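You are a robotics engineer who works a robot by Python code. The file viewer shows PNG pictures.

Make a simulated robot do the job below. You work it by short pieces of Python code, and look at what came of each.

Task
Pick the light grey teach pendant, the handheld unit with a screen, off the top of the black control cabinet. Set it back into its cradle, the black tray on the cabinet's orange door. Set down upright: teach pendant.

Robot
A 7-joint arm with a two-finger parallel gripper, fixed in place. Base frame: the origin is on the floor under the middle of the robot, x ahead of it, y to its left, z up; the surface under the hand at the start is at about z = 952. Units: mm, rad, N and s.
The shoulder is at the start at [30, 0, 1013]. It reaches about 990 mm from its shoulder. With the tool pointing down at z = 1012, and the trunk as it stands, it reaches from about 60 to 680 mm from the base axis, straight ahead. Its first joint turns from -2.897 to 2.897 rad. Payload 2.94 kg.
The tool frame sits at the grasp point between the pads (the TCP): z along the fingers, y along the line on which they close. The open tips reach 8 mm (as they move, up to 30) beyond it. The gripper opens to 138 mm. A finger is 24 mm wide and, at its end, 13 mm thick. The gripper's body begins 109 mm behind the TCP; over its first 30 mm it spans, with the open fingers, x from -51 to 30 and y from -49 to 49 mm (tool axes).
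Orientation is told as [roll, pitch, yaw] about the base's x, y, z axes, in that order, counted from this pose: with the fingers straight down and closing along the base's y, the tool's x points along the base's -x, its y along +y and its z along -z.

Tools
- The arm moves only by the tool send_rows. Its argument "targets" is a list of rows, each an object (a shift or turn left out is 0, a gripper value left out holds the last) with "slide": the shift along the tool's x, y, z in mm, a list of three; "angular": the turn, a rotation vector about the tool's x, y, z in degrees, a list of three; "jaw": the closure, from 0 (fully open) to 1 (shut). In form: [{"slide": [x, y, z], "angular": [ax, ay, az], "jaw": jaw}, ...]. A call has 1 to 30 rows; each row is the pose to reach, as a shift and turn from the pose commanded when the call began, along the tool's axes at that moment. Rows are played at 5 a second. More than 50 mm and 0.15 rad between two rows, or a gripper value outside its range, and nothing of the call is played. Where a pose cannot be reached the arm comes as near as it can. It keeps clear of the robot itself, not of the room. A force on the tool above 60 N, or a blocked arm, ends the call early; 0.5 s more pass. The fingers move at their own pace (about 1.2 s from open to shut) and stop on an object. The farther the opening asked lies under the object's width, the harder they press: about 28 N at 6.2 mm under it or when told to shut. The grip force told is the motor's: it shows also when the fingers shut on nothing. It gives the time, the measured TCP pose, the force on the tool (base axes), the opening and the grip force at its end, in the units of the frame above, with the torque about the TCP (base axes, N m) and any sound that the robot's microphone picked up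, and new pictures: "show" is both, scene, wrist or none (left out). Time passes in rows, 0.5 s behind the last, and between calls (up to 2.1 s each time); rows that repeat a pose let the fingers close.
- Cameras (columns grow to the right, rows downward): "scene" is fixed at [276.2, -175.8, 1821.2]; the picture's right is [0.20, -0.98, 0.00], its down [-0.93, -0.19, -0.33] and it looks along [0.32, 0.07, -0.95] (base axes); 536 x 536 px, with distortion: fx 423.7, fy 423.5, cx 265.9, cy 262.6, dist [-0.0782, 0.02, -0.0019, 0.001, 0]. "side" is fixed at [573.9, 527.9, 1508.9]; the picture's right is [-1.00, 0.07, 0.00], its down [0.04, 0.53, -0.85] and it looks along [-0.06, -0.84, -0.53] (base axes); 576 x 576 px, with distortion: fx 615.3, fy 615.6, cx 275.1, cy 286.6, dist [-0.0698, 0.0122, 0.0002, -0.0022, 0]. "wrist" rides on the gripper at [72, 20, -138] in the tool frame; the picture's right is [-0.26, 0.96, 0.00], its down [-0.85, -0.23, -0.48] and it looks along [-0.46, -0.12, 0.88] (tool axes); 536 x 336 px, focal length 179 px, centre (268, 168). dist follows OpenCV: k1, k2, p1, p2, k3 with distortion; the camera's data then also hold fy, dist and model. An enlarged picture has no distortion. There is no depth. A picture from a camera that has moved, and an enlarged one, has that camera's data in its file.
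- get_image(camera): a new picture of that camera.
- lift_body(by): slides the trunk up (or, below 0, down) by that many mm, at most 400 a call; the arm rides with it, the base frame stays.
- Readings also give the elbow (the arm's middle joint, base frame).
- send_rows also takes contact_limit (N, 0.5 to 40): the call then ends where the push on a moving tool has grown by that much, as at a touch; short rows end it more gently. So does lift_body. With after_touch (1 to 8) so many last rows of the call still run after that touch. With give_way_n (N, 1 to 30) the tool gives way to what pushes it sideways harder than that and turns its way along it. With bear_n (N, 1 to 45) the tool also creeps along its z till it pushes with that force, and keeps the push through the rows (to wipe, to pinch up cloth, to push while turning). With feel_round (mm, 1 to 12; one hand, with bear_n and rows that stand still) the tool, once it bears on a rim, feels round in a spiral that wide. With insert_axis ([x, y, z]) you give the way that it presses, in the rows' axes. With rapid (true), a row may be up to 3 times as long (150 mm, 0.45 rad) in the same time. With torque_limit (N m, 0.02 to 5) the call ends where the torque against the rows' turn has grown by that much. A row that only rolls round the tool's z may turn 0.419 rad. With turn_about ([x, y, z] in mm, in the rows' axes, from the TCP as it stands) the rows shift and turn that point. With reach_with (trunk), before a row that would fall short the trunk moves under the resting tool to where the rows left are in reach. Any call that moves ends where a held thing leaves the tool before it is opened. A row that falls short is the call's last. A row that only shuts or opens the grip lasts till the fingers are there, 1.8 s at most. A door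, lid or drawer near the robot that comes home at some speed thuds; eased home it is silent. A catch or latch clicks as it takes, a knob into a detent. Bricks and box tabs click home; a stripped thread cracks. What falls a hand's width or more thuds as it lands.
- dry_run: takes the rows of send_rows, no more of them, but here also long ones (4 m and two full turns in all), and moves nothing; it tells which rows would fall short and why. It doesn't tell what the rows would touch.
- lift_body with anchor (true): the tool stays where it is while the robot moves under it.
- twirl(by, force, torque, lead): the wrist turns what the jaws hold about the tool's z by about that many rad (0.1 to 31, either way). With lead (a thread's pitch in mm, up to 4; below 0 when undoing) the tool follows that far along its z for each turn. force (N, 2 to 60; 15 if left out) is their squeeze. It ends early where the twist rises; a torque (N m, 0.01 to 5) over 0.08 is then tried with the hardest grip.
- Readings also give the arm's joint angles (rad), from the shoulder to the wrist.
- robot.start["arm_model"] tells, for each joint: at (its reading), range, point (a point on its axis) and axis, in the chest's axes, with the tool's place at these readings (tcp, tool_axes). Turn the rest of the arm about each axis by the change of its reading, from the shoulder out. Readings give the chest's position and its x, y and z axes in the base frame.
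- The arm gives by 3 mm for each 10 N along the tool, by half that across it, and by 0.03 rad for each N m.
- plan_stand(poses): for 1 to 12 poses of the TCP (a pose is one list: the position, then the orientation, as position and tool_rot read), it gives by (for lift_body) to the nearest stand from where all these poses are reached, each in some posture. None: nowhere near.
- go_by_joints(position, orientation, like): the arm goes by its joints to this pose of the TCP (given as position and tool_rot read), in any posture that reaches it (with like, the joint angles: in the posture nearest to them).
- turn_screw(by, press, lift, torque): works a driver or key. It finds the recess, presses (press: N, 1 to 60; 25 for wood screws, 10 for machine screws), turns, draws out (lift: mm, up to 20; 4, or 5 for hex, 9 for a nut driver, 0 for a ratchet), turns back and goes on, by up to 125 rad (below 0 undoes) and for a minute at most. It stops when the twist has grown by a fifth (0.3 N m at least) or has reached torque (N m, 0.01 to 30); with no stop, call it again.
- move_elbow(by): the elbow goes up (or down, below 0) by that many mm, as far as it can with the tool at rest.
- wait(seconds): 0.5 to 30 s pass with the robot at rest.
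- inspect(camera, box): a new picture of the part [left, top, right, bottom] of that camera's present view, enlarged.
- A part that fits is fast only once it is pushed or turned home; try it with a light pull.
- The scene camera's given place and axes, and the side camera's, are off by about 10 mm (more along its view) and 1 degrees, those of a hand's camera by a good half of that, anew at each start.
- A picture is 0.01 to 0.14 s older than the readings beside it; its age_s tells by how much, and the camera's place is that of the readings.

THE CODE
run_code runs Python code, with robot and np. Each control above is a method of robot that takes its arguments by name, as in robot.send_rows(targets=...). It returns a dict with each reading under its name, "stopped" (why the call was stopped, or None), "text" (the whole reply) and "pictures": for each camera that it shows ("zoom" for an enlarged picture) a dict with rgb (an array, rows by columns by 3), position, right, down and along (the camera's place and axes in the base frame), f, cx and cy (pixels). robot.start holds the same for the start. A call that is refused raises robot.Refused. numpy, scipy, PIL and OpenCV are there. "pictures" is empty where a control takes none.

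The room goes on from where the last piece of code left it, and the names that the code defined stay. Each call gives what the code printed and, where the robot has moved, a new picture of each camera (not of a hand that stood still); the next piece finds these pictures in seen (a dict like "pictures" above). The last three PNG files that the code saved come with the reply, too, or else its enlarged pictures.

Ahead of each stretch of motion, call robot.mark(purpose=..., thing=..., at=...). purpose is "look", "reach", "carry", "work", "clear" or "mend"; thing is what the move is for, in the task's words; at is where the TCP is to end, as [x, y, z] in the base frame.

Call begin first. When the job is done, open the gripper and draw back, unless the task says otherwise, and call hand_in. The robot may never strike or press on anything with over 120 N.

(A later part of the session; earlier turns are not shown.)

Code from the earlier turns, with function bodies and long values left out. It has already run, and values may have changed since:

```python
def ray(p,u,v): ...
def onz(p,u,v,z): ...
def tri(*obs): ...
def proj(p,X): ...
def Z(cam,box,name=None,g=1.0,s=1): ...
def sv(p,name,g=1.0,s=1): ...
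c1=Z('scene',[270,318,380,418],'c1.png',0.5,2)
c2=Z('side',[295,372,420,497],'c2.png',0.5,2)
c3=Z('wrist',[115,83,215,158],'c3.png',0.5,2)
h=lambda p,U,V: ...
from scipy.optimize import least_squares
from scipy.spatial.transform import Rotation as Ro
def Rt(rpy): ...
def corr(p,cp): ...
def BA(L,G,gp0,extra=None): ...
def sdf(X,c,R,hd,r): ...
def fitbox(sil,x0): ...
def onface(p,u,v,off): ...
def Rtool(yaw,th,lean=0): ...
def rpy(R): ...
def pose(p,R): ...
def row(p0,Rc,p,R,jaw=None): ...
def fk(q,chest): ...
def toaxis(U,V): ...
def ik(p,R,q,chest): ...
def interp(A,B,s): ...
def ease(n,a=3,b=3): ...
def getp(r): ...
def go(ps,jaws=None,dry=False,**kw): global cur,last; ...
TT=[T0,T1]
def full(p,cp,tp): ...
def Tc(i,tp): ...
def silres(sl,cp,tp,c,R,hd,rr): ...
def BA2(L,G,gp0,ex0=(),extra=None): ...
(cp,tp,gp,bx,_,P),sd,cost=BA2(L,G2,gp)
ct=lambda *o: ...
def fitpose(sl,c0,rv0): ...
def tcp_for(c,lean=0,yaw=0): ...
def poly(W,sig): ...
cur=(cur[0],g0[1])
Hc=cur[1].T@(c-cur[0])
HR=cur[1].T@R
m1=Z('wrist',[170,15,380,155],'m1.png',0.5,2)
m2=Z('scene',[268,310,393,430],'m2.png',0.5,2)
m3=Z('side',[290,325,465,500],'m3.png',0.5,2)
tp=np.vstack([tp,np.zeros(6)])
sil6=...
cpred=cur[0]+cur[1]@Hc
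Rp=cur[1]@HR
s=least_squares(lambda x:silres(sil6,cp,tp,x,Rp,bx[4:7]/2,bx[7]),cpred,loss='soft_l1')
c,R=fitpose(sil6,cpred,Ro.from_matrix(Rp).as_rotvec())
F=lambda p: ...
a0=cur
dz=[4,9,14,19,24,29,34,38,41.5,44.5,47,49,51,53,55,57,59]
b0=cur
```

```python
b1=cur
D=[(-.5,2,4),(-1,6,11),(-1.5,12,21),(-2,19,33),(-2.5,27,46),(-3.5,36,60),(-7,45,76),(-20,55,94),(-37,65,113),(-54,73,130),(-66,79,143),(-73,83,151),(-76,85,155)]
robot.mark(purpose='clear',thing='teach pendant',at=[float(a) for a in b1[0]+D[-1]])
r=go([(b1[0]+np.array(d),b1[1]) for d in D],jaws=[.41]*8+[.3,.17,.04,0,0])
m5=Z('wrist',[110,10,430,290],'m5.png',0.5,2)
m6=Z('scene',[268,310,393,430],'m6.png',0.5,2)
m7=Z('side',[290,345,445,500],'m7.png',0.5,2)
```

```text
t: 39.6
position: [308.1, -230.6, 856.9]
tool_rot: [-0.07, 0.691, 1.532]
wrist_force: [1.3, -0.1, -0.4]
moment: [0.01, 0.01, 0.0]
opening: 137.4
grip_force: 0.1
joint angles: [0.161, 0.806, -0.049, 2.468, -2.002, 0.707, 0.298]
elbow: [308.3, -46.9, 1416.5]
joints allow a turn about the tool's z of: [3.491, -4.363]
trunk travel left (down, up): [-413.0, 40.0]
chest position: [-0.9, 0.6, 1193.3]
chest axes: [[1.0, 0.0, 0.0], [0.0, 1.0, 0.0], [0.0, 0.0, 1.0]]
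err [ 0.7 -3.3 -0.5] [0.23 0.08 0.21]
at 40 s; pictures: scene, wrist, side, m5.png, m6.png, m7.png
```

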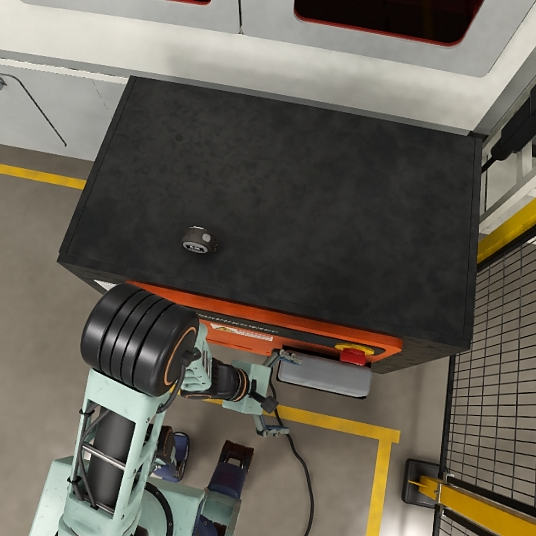

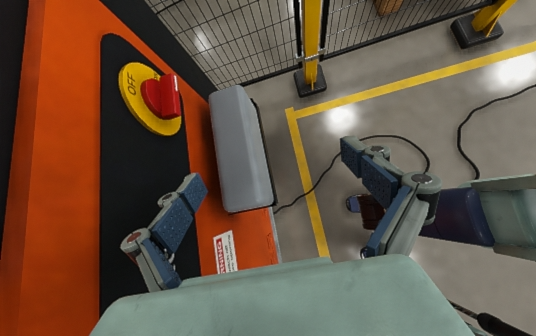

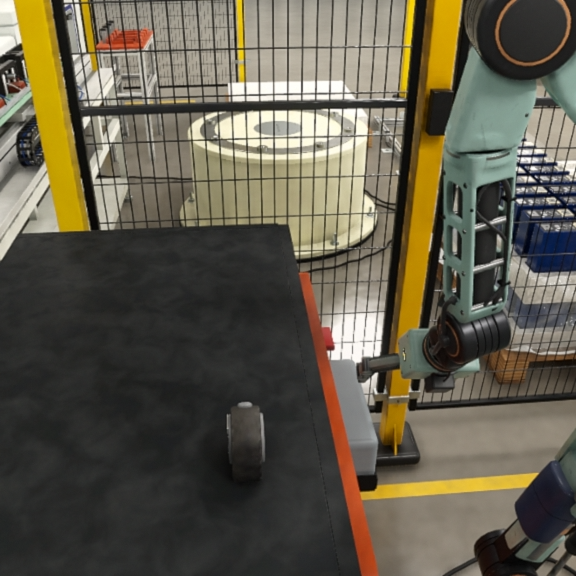

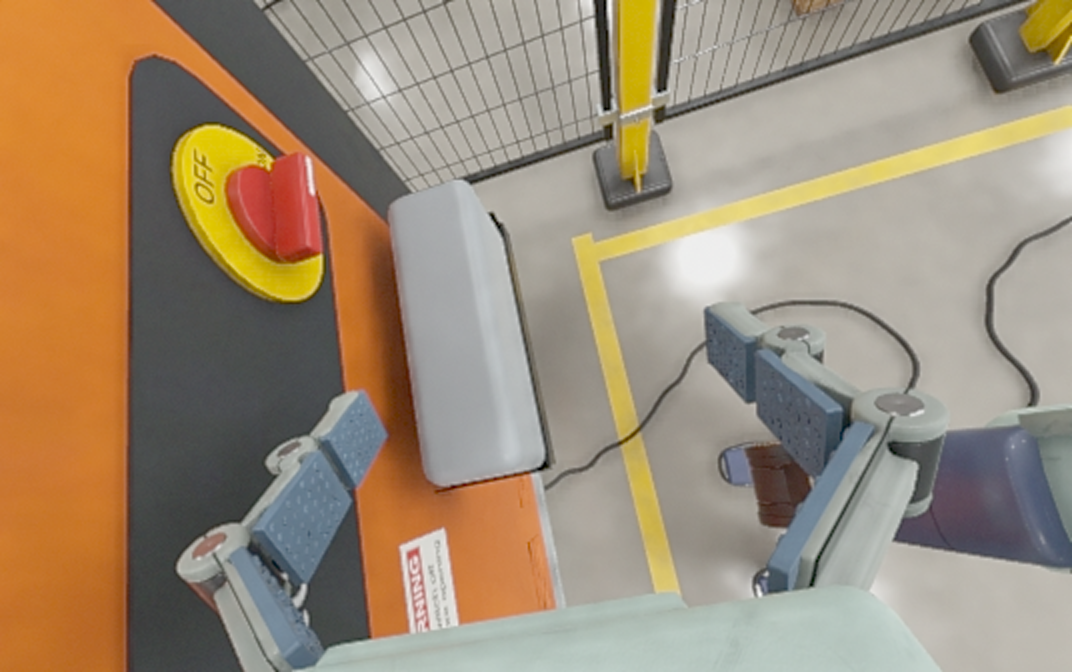

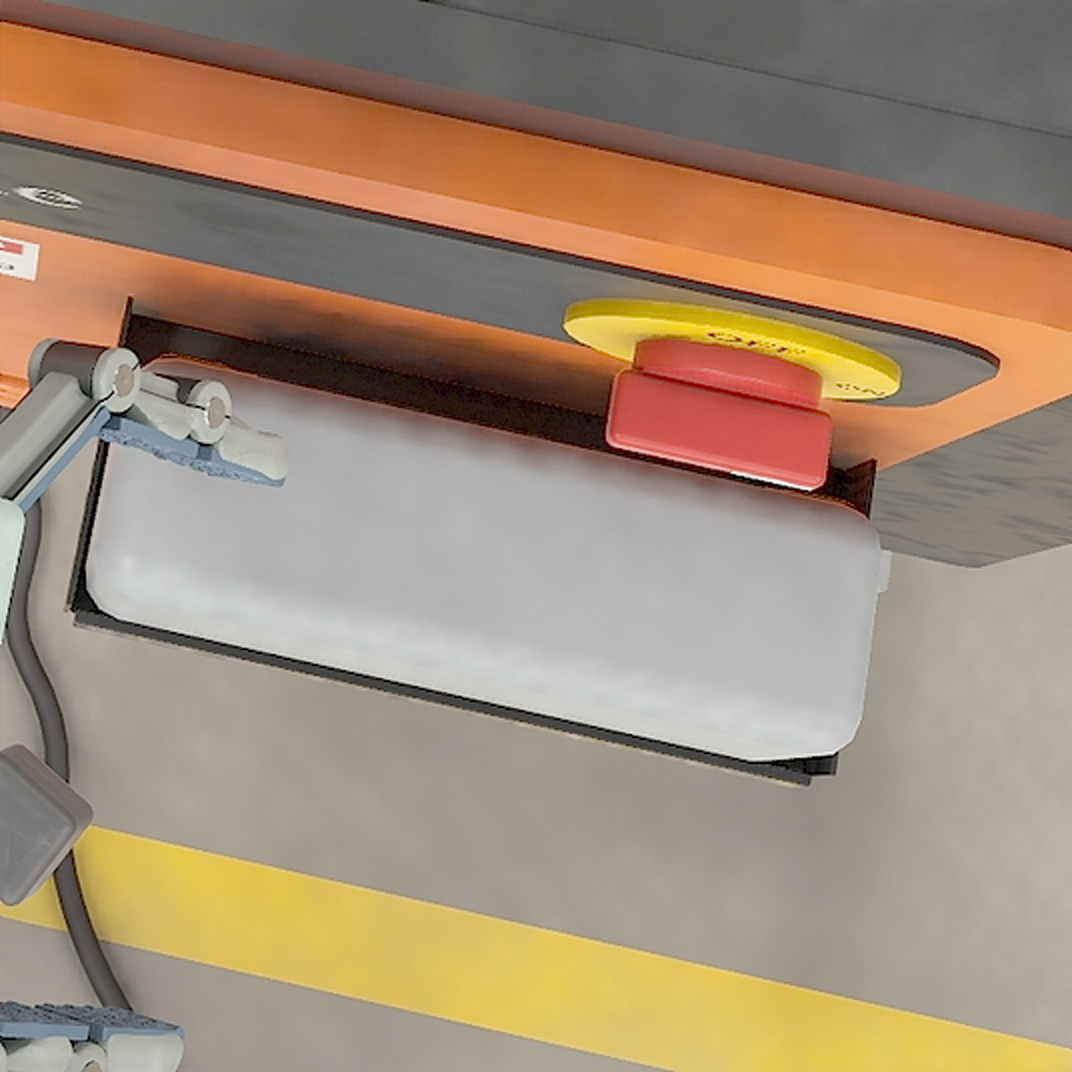

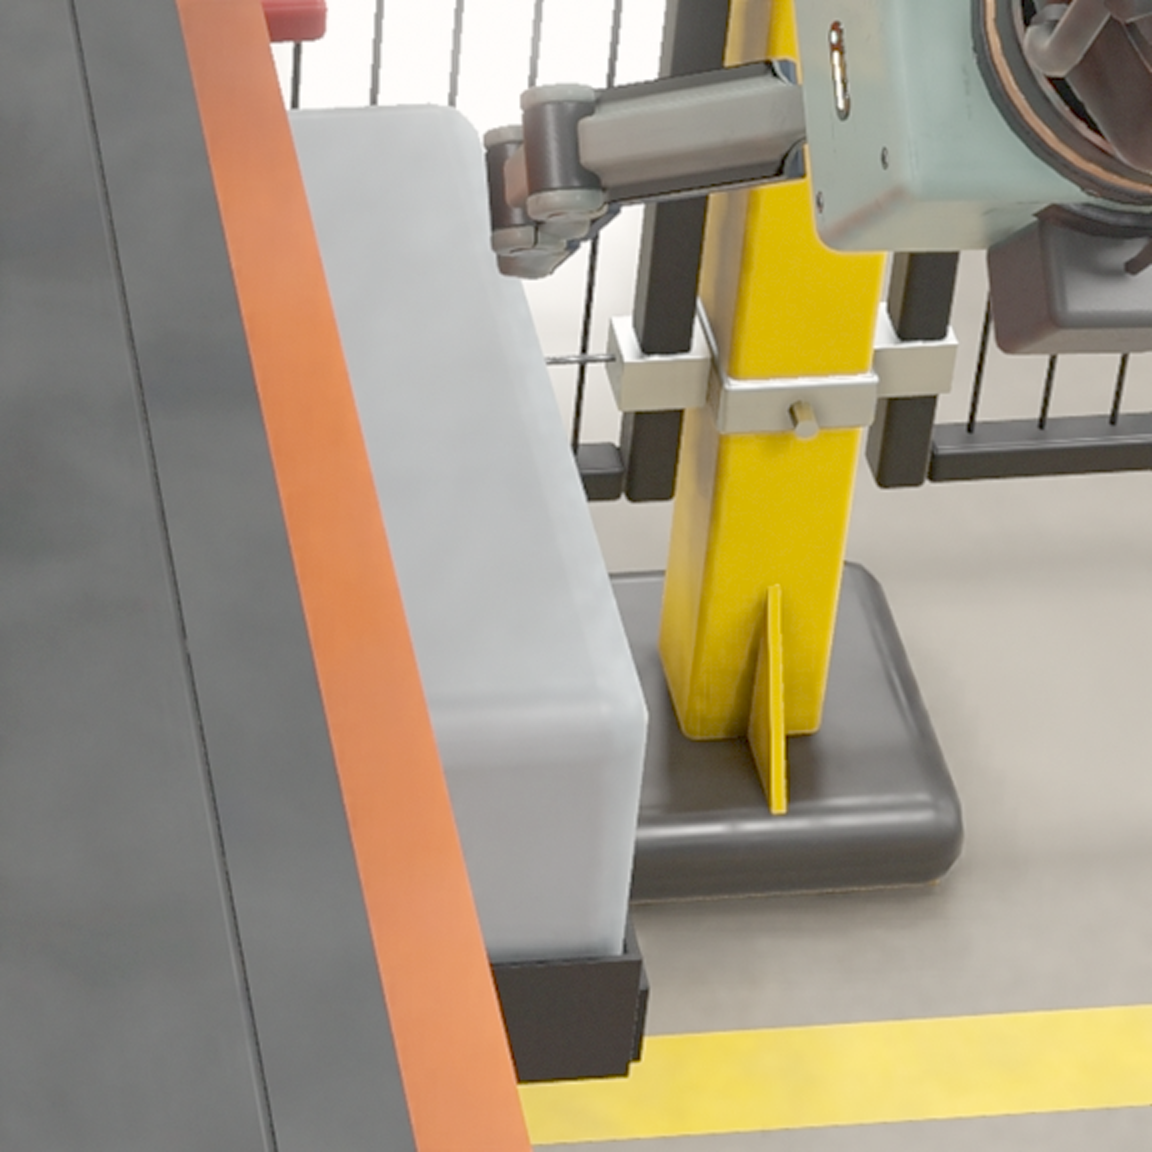

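```python
m5['cam']=2;m6['cam']=0;m7['cam']=1
TT.append(cur);m5['ti']=6;tp=np.vstack([tp,np.zeros(6)])
sil7=[(m6,[(300,382),(560,441),(835,503),(866,516),(881,545),(861,720),(850,744),(830,754),(750,759),(450,691),(120,618),(96,602),(87,572),(106,470)]),
(m7,[(300,110),(430,104),(460,112),(478,135),(570,440),(647,715),(634,850),(624,945)]),
(m5,[(398,199),(455,180),(468,184),(500,235),(545,455),(535,470),(445,486),(425,475),(405,335),(388,212)])]
c,R=fitpose(sil7,[387,-318,682],[0,0,0]);print(c,Ro.from_matrix(R).as_euler('xyz',degrees=True),'bottom',c[2]-bx[6]/2)
```

```text
[ 0.9  0.3 -0.2 -0.1 -0.3  0.1  0.4 -0.1 -0.2 -0.4 -0.1 -0.4 -0.5 -0.1 -0.  -0.1 -0.  -0.3  0.4 -0.1  0.3  0.6  0.1  0.2 -0.   0.5  0.   1.4  0.2
 -0.1 -0.2  0.1]
[ 386.224 -317.789  680.796] [-0.053 -0.107 -0.051] bottom 625.8626928224892
at 40 s; pictures: none, as the robot has not moved
```

Request:
hand_in()

```text
Handed in.
```

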